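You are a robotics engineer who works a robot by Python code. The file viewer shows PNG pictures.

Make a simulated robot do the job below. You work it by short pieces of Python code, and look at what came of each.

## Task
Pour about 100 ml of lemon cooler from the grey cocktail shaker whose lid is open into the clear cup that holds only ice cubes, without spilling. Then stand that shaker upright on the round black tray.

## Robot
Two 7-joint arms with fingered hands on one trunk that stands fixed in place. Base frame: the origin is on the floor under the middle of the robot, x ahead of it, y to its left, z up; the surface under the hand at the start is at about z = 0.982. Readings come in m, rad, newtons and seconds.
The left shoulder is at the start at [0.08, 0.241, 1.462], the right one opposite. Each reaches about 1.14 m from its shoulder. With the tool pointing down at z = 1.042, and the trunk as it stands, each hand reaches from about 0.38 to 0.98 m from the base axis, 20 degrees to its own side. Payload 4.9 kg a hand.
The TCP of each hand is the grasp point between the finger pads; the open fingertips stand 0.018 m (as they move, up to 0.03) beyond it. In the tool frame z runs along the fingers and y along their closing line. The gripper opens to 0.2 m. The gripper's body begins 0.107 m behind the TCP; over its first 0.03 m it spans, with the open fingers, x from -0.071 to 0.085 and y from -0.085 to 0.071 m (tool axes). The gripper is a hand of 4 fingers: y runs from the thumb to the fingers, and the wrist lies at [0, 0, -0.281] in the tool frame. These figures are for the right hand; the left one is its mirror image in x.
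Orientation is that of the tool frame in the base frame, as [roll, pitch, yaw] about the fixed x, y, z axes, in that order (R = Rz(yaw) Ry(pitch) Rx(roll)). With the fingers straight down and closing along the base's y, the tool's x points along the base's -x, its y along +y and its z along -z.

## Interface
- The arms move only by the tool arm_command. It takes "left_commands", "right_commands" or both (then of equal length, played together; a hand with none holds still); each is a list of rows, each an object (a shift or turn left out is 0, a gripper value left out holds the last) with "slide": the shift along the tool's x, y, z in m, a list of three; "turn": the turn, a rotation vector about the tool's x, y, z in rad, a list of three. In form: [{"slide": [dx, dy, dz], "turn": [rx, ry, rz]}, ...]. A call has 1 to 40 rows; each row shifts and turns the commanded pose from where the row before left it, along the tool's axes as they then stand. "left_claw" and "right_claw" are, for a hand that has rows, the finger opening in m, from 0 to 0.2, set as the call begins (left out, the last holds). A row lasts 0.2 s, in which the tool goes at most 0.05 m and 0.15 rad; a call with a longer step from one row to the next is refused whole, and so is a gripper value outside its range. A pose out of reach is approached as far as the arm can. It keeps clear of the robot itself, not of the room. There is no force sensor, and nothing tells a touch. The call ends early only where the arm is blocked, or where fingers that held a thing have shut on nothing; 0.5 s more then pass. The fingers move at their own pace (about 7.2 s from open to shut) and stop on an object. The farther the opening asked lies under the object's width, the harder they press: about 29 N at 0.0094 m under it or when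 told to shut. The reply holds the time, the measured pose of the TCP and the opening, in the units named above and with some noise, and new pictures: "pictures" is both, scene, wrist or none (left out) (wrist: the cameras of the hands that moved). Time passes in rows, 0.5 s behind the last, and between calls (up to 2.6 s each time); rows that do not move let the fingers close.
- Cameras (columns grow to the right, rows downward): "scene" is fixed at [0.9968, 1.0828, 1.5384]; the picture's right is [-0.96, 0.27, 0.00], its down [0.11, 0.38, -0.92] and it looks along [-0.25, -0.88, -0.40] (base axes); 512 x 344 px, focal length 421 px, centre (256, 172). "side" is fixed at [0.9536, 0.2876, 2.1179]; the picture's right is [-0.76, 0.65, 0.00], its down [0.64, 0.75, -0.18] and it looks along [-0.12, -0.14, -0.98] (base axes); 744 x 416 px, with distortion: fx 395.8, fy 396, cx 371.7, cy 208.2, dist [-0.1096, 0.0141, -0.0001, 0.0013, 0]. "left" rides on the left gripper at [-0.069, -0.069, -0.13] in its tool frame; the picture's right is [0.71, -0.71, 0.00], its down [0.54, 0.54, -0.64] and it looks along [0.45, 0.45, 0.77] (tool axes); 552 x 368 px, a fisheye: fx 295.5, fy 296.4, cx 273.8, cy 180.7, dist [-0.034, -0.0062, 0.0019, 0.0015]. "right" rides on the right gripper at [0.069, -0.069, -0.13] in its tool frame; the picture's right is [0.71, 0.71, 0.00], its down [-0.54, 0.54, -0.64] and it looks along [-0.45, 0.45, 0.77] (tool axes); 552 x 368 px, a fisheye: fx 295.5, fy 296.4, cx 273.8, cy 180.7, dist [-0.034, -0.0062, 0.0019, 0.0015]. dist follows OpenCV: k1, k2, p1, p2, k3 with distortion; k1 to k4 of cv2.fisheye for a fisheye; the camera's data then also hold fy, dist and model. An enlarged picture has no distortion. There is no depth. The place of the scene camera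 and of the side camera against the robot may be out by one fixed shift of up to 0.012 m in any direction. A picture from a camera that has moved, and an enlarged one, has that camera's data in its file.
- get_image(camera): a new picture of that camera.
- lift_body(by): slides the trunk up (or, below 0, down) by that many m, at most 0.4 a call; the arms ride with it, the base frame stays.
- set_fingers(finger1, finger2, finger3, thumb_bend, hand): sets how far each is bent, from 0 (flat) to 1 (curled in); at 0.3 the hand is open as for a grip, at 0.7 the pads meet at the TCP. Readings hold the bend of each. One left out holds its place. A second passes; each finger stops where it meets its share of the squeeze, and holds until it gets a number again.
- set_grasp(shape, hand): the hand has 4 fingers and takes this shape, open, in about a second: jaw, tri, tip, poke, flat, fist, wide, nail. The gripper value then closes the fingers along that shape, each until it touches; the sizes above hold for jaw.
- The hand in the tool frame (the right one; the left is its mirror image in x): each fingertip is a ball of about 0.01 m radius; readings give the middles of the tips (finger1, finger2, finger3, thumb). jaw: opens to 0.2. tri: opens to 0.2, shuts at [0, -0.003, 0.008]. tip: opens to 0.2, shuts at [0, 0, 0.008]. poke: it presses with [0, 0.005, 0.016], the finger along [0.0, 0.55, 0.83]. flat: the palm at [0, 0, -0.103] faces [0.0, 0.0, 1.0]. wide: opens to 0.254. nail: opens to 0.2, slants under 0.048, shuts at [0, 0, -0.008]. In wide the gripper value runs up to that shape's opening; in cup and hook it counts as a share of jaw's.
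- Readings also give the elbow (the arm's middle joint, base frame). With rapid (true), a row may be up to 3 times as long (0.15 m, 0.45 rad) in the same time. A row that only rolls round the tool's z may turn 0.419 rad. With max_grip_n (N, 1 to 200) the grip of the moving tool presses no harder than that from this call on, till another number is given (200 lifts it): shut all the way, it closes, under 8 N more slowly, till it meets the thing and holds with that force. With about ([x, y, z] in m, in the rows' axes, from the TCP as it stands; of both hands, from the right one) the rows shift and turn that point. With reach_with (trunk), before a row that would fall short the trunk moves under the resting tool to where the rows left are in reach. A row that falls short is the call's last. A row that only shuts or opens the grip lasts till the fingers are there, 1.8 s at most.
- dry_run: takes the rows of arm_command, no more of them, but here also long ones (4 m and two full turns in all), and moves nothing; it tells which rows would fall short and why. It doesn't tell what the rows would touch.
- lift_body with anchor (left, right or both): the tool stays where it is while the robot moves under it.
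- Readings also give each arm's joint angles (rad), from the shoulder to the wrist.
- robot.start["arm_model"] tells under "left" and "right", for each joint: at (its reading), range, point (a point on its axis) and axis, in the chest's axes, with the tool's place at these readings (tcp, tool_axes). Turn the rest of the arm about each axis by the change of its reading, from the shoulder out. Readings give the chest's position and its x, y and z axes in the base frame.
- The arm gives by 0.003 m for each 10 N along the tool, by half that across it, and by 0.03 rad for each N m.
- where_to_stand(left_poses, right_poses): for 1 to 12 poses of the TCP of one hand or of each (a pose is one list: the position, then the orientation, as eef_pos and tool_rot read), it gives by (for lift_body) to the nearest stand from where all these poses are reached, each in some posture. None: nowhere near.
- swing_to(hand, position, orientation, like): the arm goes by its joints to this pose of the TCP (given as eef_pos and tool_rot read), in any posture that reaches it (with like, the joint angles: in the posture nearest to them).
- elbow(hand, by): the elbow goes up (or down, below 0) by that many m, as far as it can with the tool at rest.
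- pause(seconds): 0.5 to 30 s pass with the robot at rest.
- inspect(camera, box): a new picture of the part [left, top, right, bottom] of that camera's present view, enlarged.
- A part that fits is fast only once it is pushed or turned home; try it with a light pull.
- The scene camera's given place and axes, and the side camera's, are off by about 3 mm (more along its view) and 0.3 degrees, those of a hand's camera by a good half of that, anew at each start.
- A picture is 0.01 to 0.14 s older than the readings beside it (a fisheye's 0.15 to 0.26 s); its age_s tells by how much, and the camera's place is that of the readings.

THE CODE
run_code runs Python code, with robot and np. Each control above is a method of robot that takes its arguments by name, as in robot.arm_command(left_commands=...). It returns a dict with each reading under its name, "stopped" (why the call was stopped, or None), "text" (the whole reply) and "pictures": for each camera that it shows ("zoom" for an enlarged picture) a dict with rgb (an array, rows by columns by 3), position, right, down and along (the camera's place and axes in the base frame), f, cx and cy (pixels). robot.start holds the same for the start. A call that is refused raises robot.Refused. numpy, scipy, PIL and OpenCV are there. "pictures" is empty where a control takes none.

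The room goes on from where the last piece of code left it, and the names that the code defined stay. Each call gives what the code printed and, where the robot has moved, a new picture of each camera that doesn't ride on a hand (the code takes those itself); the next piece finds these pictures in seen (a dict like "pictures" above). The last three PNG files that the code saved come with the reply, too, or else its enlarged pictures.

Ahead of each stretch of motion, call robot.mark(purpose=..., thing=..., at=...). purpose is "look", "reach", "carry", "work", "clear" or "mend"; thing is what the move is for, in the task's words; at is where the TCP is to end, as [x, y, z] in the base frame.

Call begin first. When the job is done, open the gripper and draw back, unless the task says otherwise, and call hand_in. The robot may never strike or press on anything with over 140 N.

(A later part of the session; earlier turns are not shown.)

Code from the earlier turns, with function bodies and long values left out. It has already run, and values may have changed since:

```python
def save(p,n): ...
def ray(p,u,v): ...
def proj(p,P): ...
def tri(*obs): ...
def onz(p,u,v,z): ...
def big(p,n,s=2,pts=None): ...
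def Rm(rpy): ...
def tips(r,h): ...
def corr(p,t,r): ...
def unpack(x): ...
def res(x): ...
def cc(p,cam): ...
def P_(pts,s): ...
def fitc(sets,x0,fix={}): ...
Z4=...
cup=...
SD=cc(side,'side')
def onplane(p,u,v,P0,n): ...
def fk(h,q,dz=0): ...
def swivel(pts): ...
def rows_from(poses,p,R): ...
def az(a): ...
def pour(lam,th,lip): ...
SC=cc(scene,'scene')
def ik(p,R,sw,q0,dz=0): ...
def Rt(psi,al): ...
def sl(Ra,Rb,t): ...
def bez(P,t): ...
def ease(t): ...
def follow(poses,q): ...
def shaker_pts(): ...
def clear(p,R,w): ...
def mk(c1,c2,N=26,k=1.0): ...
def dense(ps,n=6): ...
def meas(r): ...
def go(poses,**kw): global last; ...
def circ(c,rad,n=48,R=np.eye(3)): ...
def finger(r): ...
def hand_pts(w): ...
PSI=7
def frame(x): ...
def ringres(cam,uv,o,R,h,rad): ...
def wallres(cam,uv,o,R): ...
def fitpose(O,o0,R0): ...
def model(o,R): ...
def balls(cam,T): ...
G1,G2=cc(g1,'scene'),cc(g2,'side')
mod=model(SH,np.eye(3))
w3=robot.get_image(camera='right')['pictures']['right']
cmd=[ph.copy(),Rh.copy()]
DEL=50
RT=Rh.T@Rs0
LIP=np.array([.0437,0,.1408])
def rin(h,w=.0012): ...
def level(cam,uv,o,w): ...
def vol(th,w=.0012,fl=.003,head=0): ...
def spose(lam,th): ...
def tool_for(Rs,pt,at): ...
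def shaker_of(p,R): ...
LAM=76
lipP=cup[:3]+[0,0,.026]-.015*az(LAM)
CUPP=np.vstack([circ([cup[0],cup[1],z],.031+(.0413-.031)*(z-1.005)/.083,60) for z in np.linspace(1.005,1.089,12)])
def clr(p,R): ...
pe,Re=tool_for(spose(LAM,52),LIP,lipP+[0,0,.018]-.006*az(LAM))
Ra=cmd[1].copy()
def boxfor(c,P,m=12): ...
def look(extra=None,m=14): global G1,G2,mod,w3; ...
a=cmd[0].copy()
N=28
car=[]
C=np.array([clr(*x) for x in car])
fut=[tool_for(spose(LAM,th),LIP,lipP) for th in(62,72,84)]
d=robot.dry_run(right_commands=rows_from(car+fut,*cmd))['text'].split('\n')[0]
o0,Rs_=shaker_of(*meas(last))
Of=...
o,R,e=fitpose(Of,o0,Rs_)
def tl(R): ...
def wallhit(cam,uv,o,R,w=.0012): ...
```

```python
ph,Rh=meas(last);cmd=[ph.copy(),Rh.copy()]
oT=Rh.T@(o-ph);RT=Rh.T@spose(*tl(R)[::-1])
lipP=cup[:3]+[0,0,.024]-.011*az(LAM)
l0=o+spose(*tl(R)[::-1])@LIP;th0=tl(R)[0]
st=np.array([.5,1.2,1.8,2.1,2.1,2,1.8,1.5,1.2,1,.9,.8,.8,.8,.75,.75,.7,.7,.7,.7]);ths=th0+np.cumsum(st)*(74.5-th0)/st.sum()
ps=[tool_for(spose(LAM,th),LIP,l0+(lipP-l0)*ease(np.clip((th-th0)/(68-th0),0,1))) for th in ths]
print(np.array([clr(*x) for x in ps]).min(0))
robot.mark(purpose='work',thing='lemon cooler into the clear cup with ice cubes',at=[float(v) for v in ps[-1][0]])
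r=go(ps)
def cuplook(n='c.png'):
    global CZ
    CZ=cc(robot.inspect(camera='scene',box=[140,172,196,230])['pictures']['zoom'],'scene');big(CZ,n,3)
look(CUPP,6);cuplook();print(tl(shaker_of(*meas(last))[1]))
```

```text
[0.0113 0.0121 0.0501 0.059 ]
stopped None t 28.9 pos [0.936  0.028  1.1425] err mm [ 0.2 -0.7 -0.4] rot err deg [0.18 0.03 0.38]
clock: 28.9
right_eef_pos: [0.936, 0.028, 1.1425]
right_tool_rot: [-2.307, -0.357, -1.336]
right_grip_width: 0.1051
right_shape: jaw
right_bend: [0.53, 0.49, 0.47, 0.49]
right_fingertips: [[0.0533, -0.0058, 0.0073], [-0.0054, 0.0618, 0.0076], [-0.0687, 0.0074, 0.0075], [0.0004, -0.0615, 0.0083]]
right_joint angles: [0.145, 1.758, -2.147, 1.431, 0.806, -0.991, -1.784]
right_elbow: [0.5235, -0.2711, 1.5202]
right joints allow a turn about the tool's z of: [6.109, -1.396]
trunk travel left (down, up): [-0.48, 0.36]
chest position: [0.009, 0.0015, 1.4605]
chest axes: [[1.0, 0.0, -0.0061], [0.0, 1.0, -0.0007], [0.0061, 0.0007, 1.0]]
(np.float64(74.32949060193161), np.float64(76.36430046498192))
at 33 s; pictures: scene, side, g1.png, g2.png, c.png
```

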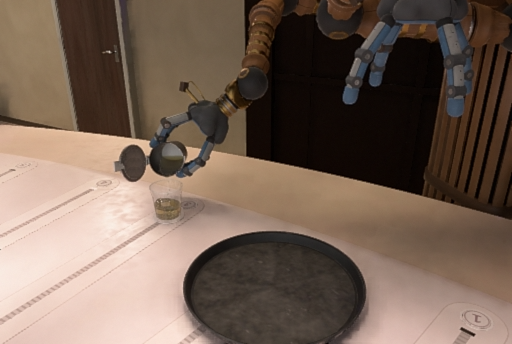

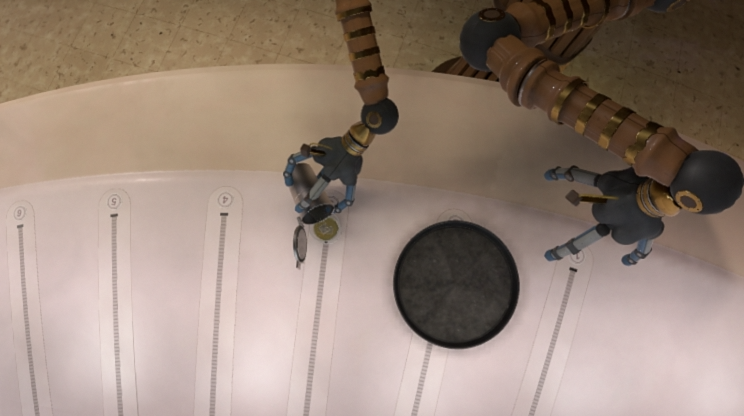

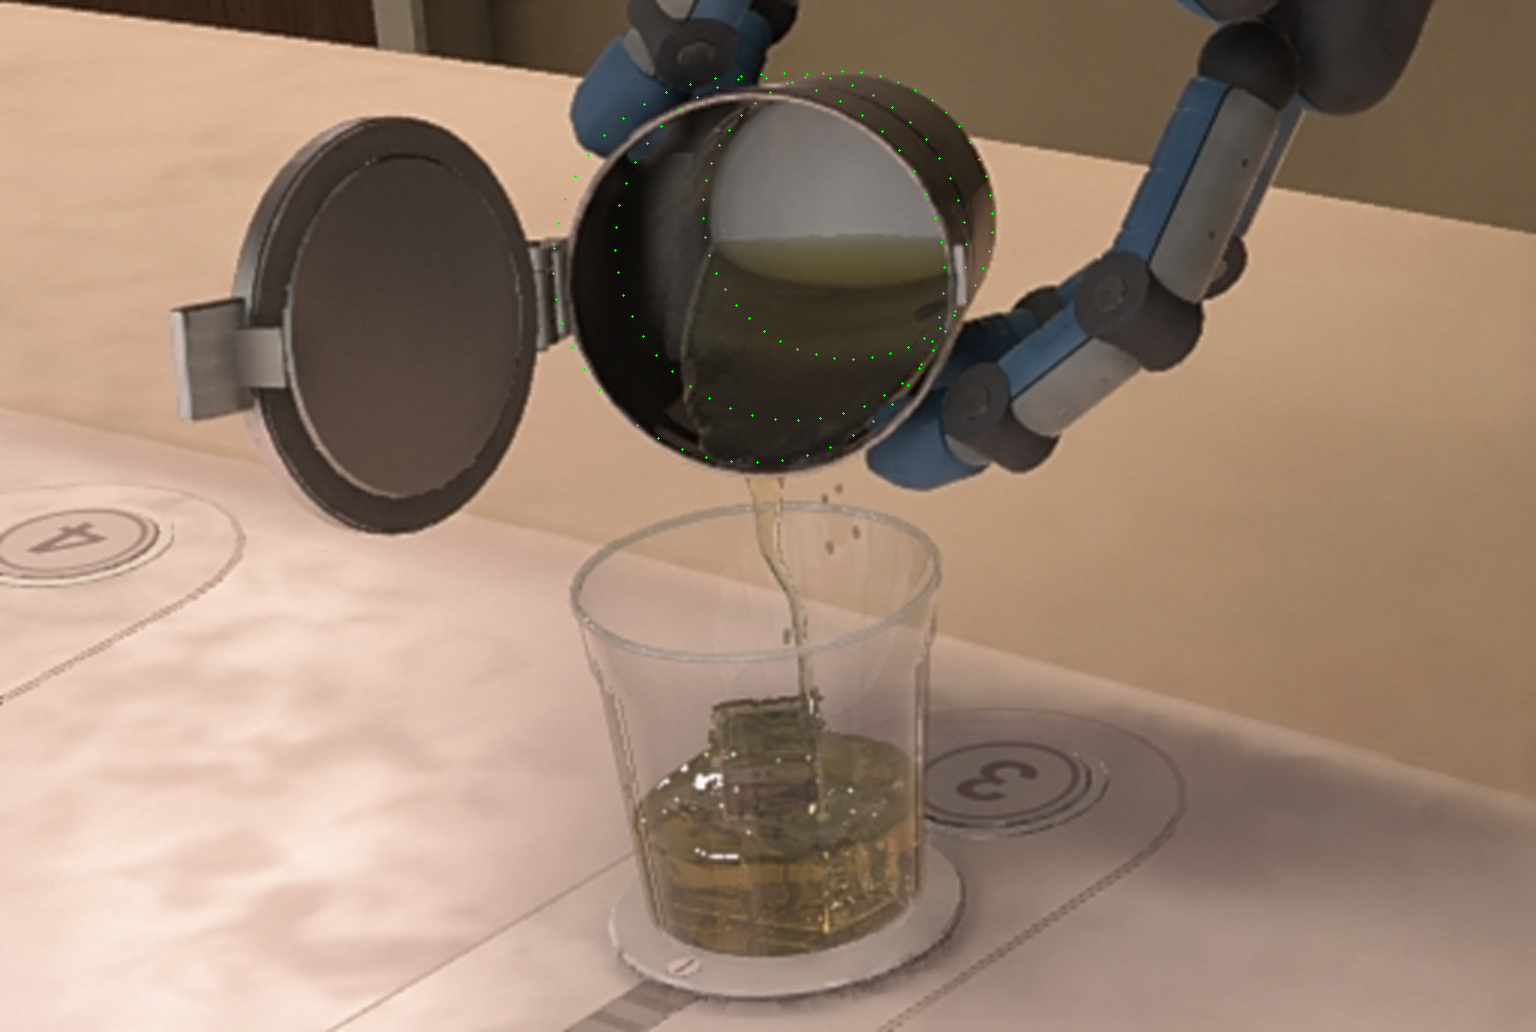

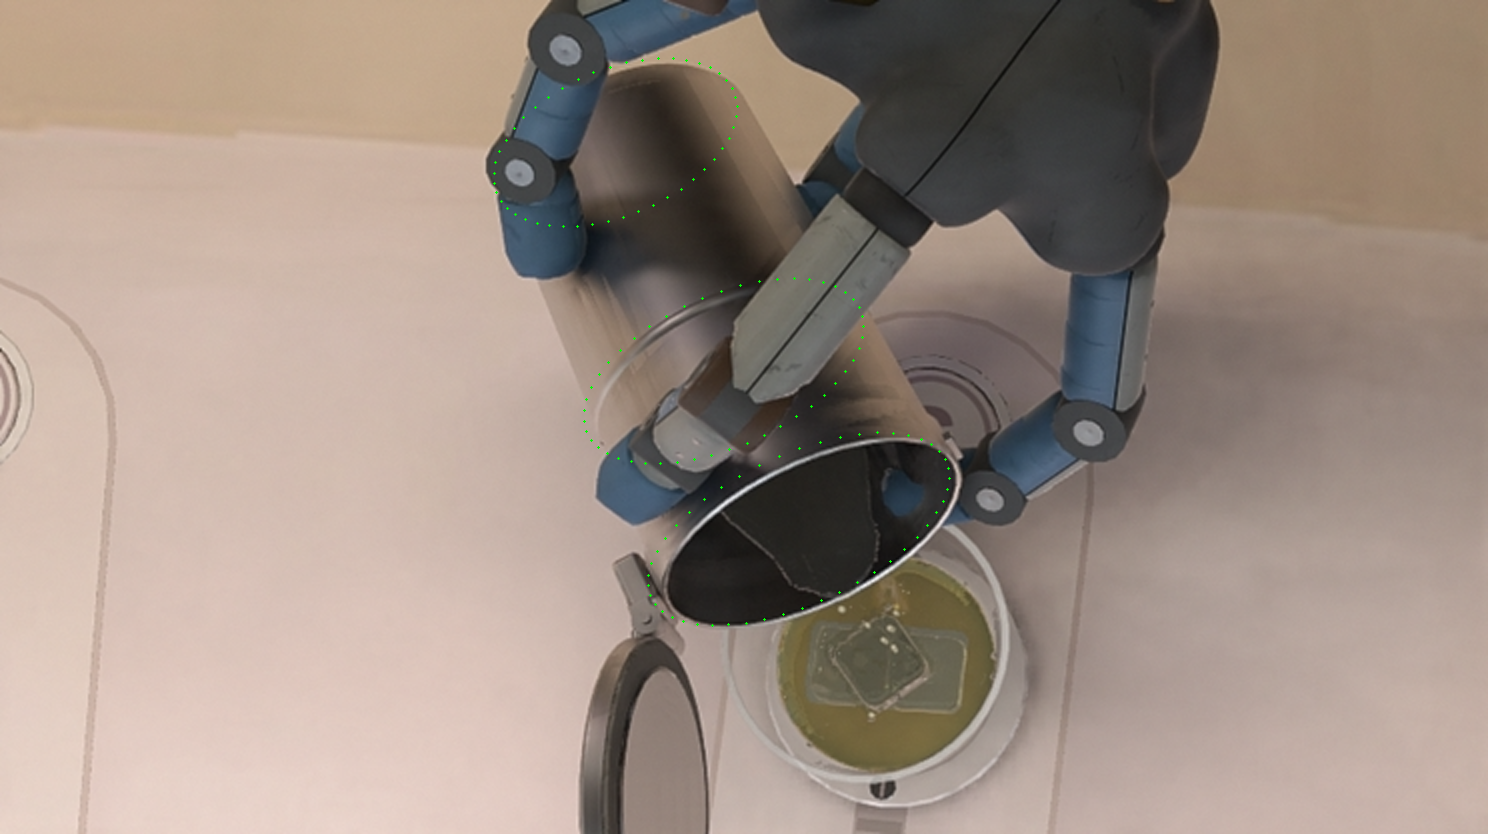

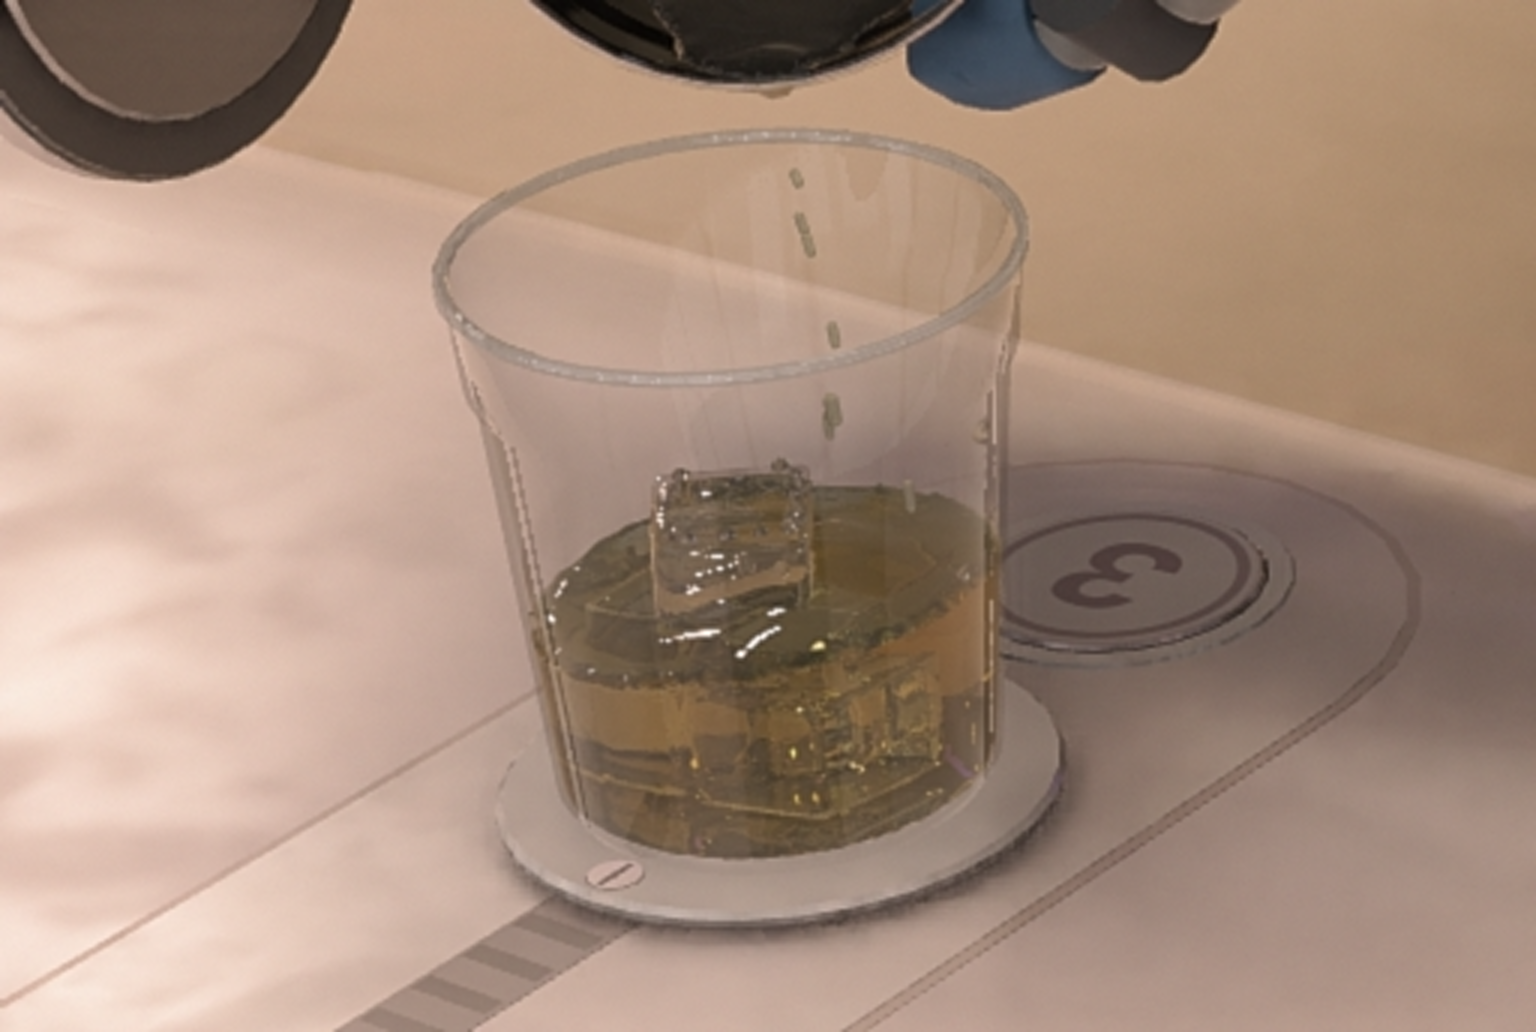

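```python
look(CUPP,6);cuplook()
```

```text
at 40 s; pictures: g1.png, g2.png, c.png
```

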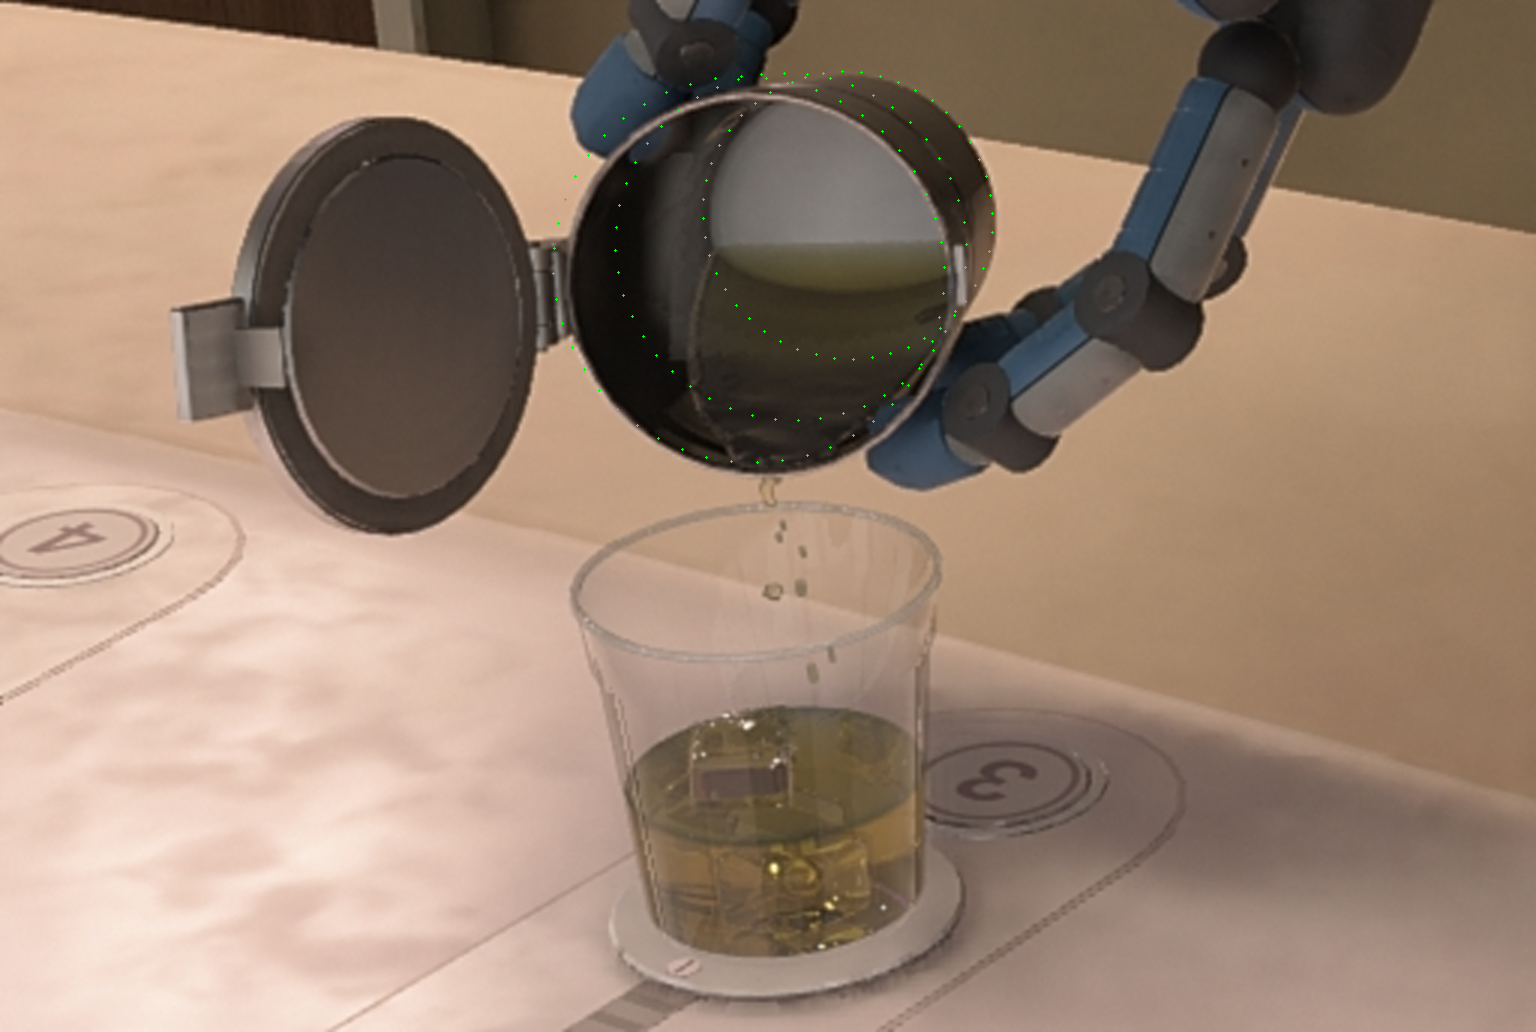

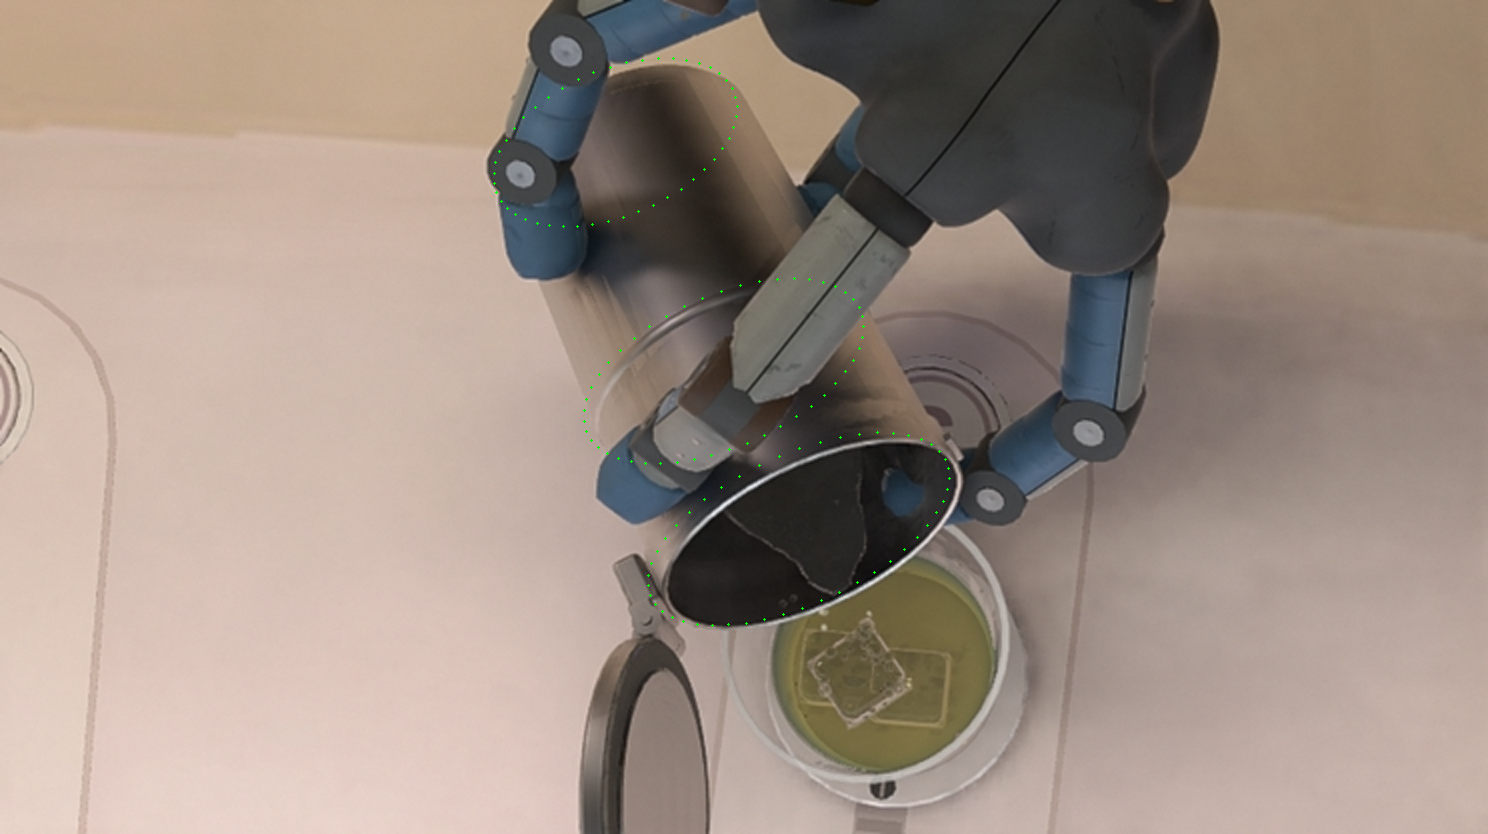

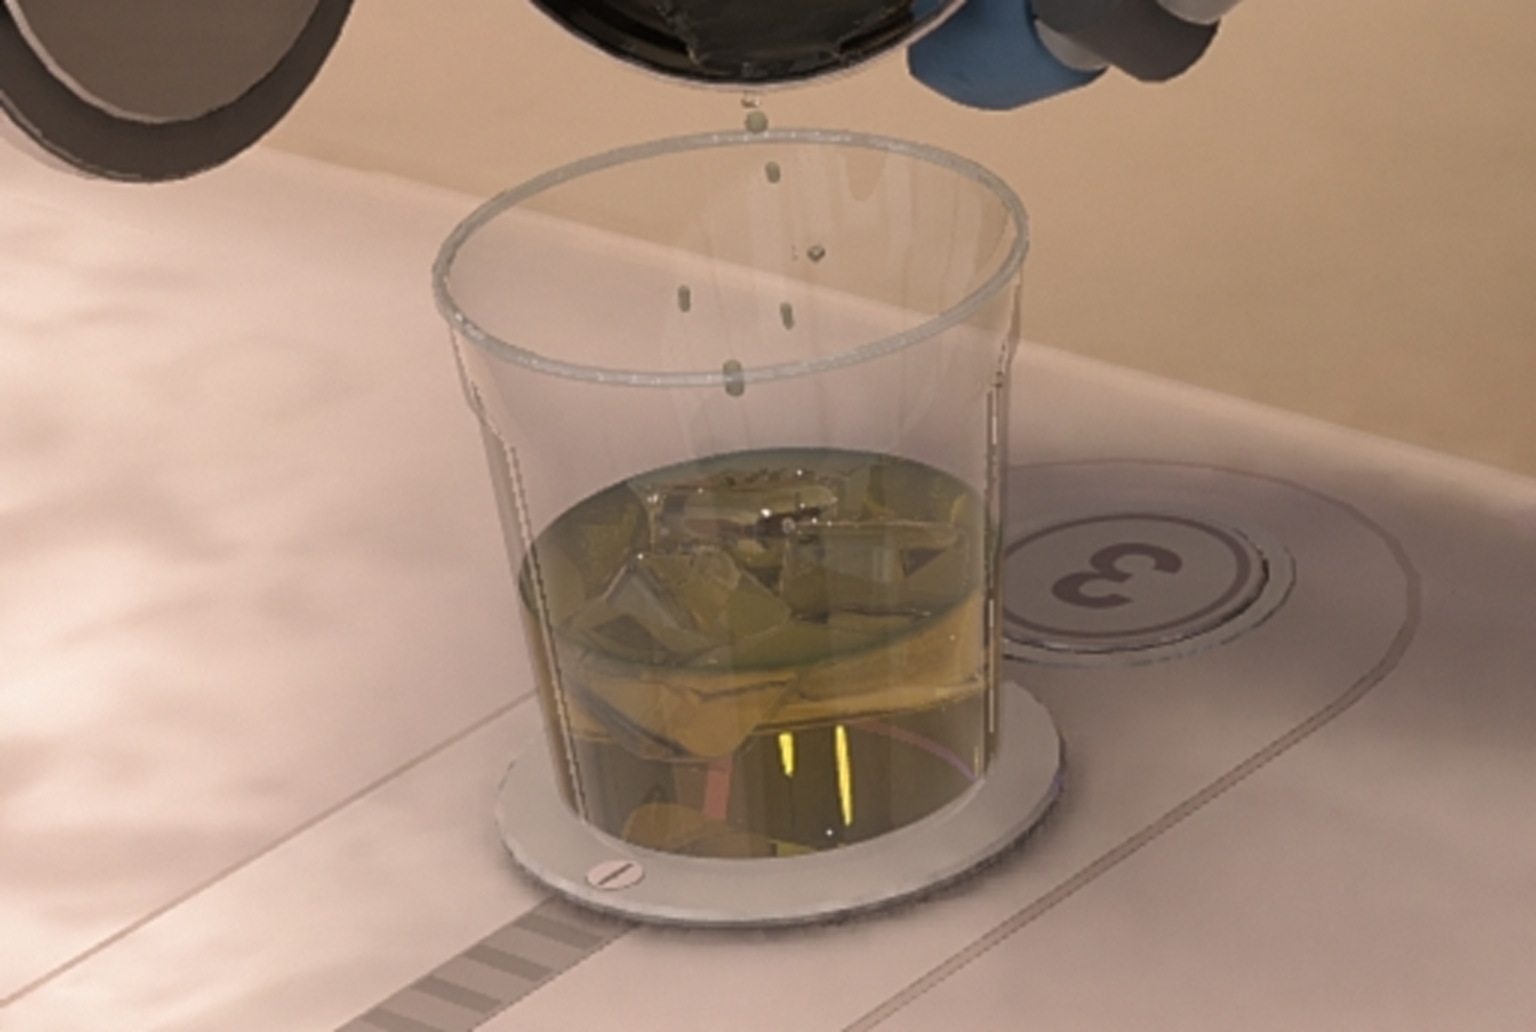

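```python
o0,Rs_=shaker_of(*meas(last))
Of=[(G1,'rim',P_([(765,90),(958,285),(765,475),(566,285),(630,143),(895,148),(622,420),(900,420)],3)),(G1,'bot',P_([(860,75),(930,100),(980,160),(997,220)],3)),
(G2,'rim',P_([(890,438),(962,485),(730,628),(662,585),(800,455),(720,499),(830,604),(915,553)],2)),(G2,'bot',P_([(630,69),(675,64),(720,75)],2)),(G2,'band',P_([(600,405),(640,345),(700,305),(740,293)],2)),(G2,'wall',P_([(770,140),(900,365),(560,335),(585,395)],2))]
o,R,e=fitpose(Of,o0,Rs_);print(o-o0,e.round(1))
print(tl(R),tl(Rs_),'lip-cup',o+R@LIP-cup[:3],o0+Rs_@LIP-cup[:3])
th=tl(R)[0];zl=o[2]+.1408*R[2,2]-rin(.1408)*np.sin(np.radians(th))
X=wallhit(G1,P_([(740,245),(830,243),(920,242),(692,340),(700,410)],3),o,R);print(X[:,2]-zl,[round(vol(th,head=z-zl)) for z in X[:,2]],vol(th))
X=wallhit(G2,P_([(730,513),(790,555),(862,470),(864,540)],2),o,R);print(X[:,2]-zl)
lv,e=fitc([(CZ,P_([(520,585),(1000,540),(810,447),(700,673),(600,490),(920,460),(590,655),(860,650),(950,608)],3))],[.96,.109,1.035,.034],{0:cup[0],1:cup[1]});print(lv,e)
bt,e=fitc([(CZ,P_([(590,824),(650,849),(730,858),(830,850),(900,831),(965,795)],3))],[.96,.109,1.005,.03],{0:cup[0],1:cup[1]});print(bt,e)
print(fitc([(G2,P_([(772,660),(996,660),(885,771),(805,738),(963,738),(960,578)],2))],[.96,.109,lv[2],.034],{2:lv[2]}))
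print('ice',np.linalg.norm(onz(Z4,*P_((652,445),2),1.025)-onz(Z4,*P_((866,455),2),1.025))/2,np.linalg.norm(onz(Z4,*P_((830,408),2),1.028)-onz(Z4,*P_((826,508),2),1.028)))
def cupvol(z,r):return np.pi/3*(z-bt[2])*(r*r+r*bt[3]+bt[3]**2)*1e6
print(cupvol(lv[2],lv[3]))
big(CZ,'c.png',3,np.vstack([circ(lv[:3],lv[3]),circ(bt[:3],bt[3])]))
```

```text
[-0.001   0.002  -0.0013] [-0.   0.3 -0.2 -0.2 -1.2 -0.4  0.7 -0.3  1.   0.5 -0.5 -0.2 -0.6  0.4  0.   0.2  0.6  0.9  0.1  0.4 -0.3 -0.6 -0.7 -0.4  0.6  1.  -0.   0.4 -0.
 -0.1 -0.3]
(np.float64(74.82805366133005), np.float64(76.96715394772033)) (np.float64(74.32949060193161), np.float64(76.36430046498192)) lip-cup [-0.0053 -0.0089  0.0213] [-0.0029 -0.0111  0.0238]
[-0.0002 -0.0001 -0.0003 -0.0021 -0.002 ] [98, 98, 97, 83, 84] 99.13473746041471
[-0.0024 -0.0025 -0.0022 -0.0014]
[0.9596 0.1086 1.0398 0.0345] 0.0004961658130792193
[0.9596 0.1086 1.008  0.0318] 0.00033888866264877046
(array([0.9596, 0.1083, 1.0398, 0.0336]), np.float64(0.00020064868696970047))
ice 0.022286617816302427 0.02086252221233301
109.65874028374945
at 40 s; pictures: c.png
```

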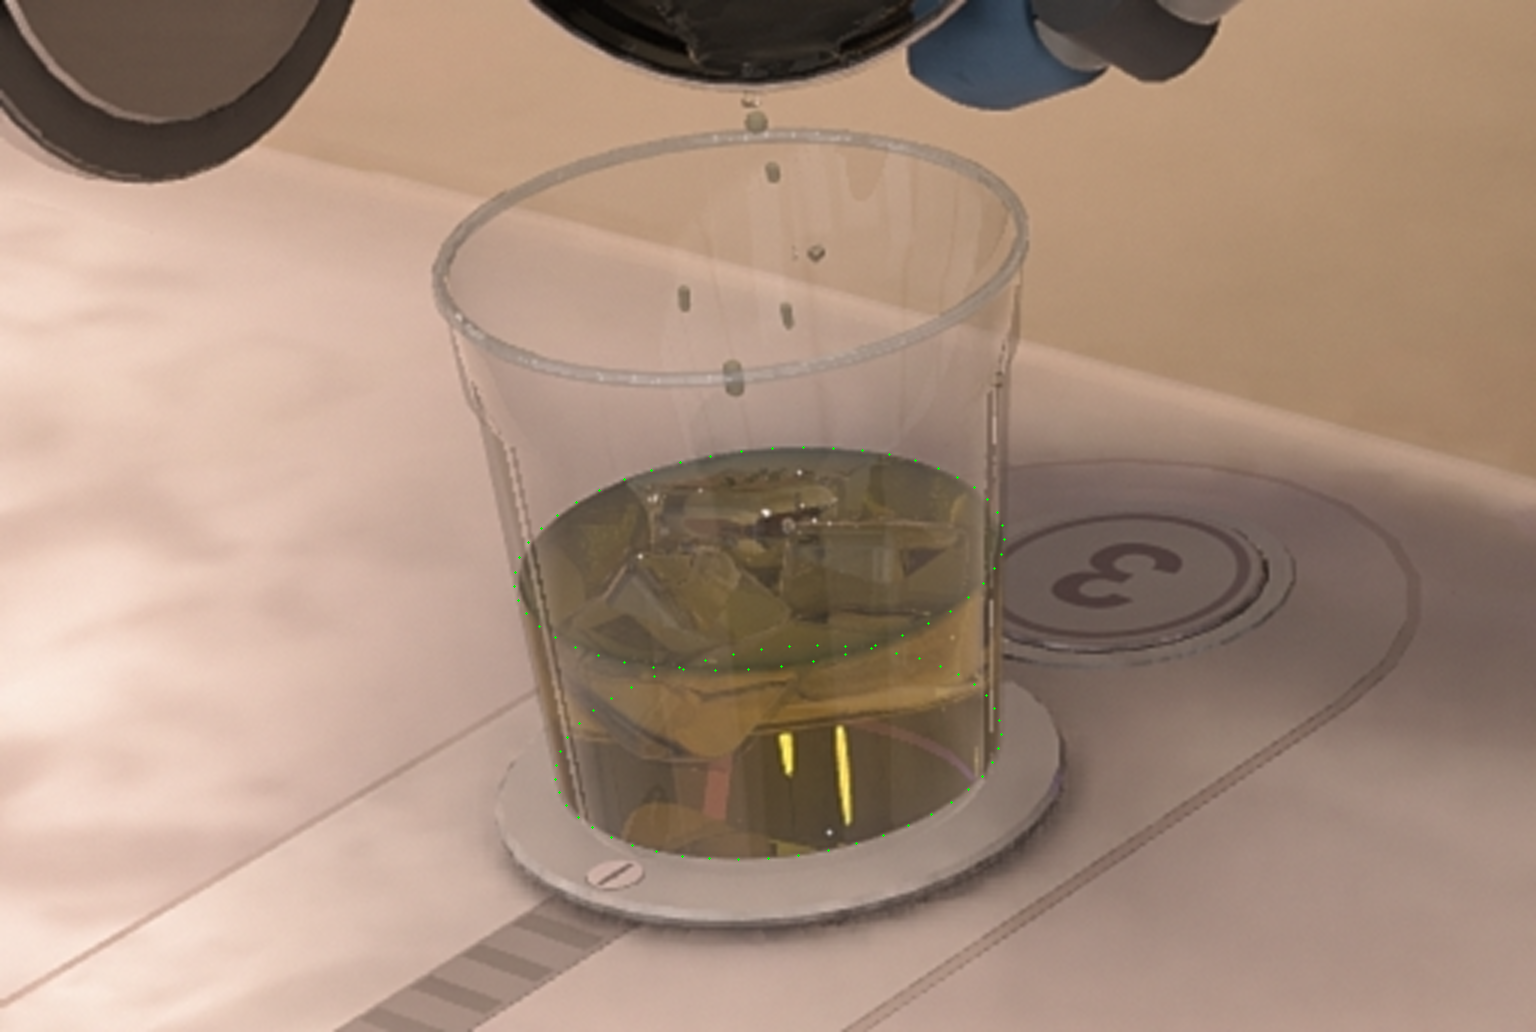

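```python
ph,Rh=meas(last);cmd=[ph.copy(),Rh.copy()]
th0,LAM=tl(R);oT=Rh.T@(o-ph);RT=Rh.T@spose(LAM,th0);l0=o+spose(LAM,th0)@LIP
lipP=cup[:3]+[-.001,-.005,.022]
ps=[tool_for(spose(LAM,th0+2.5*t),LIP,l0+(lipP-l0)*t) for t in[.1,.35,.65,.9]+[1]*9]
robot.mark(purpose='work',thing='lemon cooler into the clear cup with ice cubes',at=[float(v) for v in ps[-1][0]])
r=go(ps);cuplook();print(tl(shaker_of(*meas(last))[1]))
big(CZ,'c.png',3,circ([cup[0],cup[1],1.0463],.0351))
```

```text
stopped None t 43.0 pos [0.9397 0.0336 1.146 ] err mm [-1.   0.2 -0.4] rot err deg [-0.33 -0.09  0.02]
clock: 43.0
right_eef_pos: [0.9397, 0.0336, 1.146]
right_tool_rot: [-2.328, -0.402, -1.328]
right_grip_width: 0.1045
right_shape: jaw
right_bend: [0.53, 0.49, 0.47, 0.49]
right_fingertips: [[0.0531, -0.0063, 0.0074], [-0.0064, 0.0618, 0.0078], [-0.0687, 0.0074, 0.0075], [0.0004, -0.0615, 0.0083]]
right_joint angles: [0.112, 1.759, -2.155, 1.389, 0.846, -1.012, -1.843]
right_elbow: [0.5264, -0.2569, 1.52]
right joints allow a turn about the tool's z of: [6.109, -1.222]
trunk travel left (down, up): [-0.48, 0.36]
chest position: [0.0089, 0.0016, 1.4605]
chest axes: [[1.0, 0.0, -0.006], [0.0, 1.0, -0.0007], [0.006, 0.0007, 1.0]]
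(np.float64(77.63358534005421), np.float64(77.01872248505707))
at 44 s; pictures: scene, side, c.png
```

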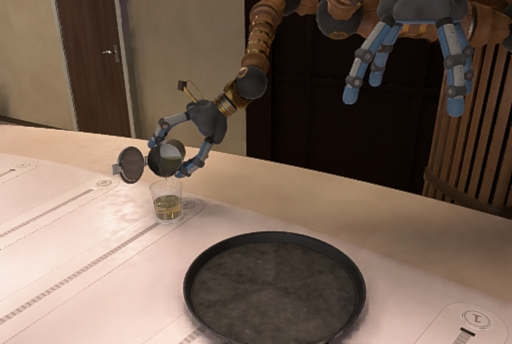

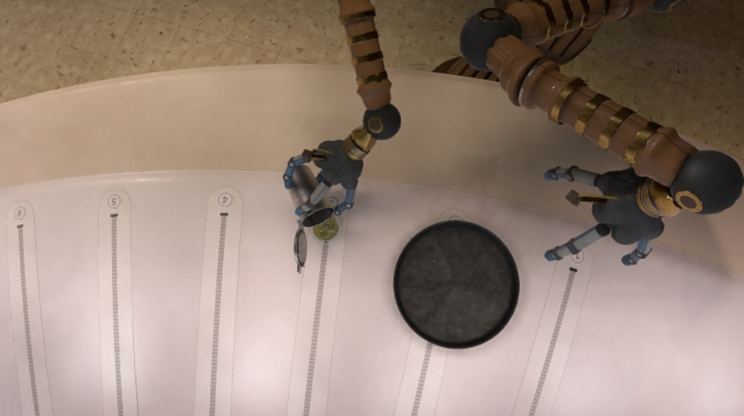

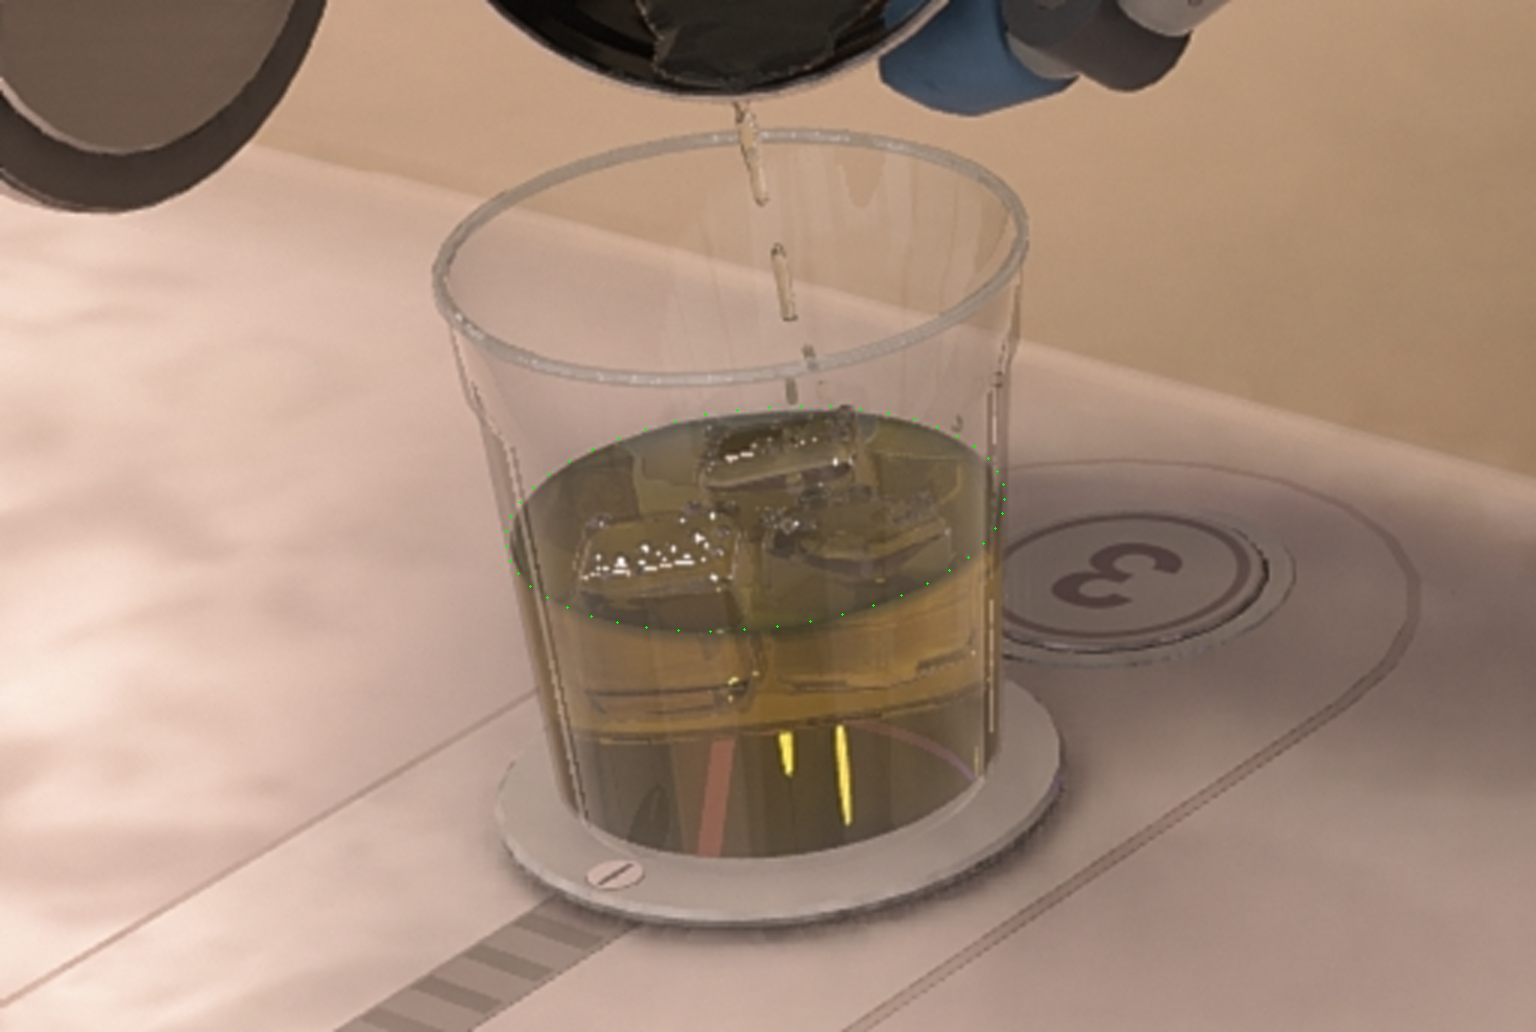

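```python
th1=th0+2.5
ps=[tool_for(spose(LAM,th1+(52-th1)*ease(t)),LIP,lipP+np.array([0,0,.02])*ease(t)) for t in np.arange(1,12)/11]
print(np.array([clr(*x) for x in ps]).min(0))
robot.mark(purpose='work',thing='grey cocktail shaker',at=[float(v) for v in ps[-1][0]])
r=go(ps);look(CUPP,8);cuplook();big(CZ,'c.png',3,circ([cup[0],cup[1],1.0463],.0351))
```

```text
[0.0126 0.0167 0.0465 0.0565]
stopped None t 47.3 pos [0.9362 0.0246 1.1321] err mm [-2.6 -0.3  0.2] rot err deg [-0.34  0.16 -0.22]
clock: 47.3
right_eef_pos: [0.9362, 0.0246, 1.1321]
right_tool_rot: [-2.137, -0.002, -1.371]
right_grip_width: 0.1032
right_shape: jaw
right_bend: [0.53, 0.49, 0.47, 0.49]
right_fingertips: [[0.0531, -0.0063, 0.0074], [-0.0064, 0.0618, 0.0078], [-0.068, 0.0086, 0.0079], [-0.0001, -0.0607, 0.0088]]
right_joint angles: [0.325, 1.62, -2.035, 1.529, 0.435, -0.848, -1.424]
right_elbow: [0.5162, -0.3476, 1.4676]
right joints allow a turn about the tool's z of: [6.283, -2.094]
trunk travel left (down, up): [-0.48, 0.36]
chest position: [0.0085, 0.0011, 1.4634]
chest axes: [[1.0, 0.0, -0.006], [0.0, 1.0, -0.0004], [0.006, 0.0004, 1.0]]
at 47 s; pictures: scene, side, g1.png, g2.png, c.png
```

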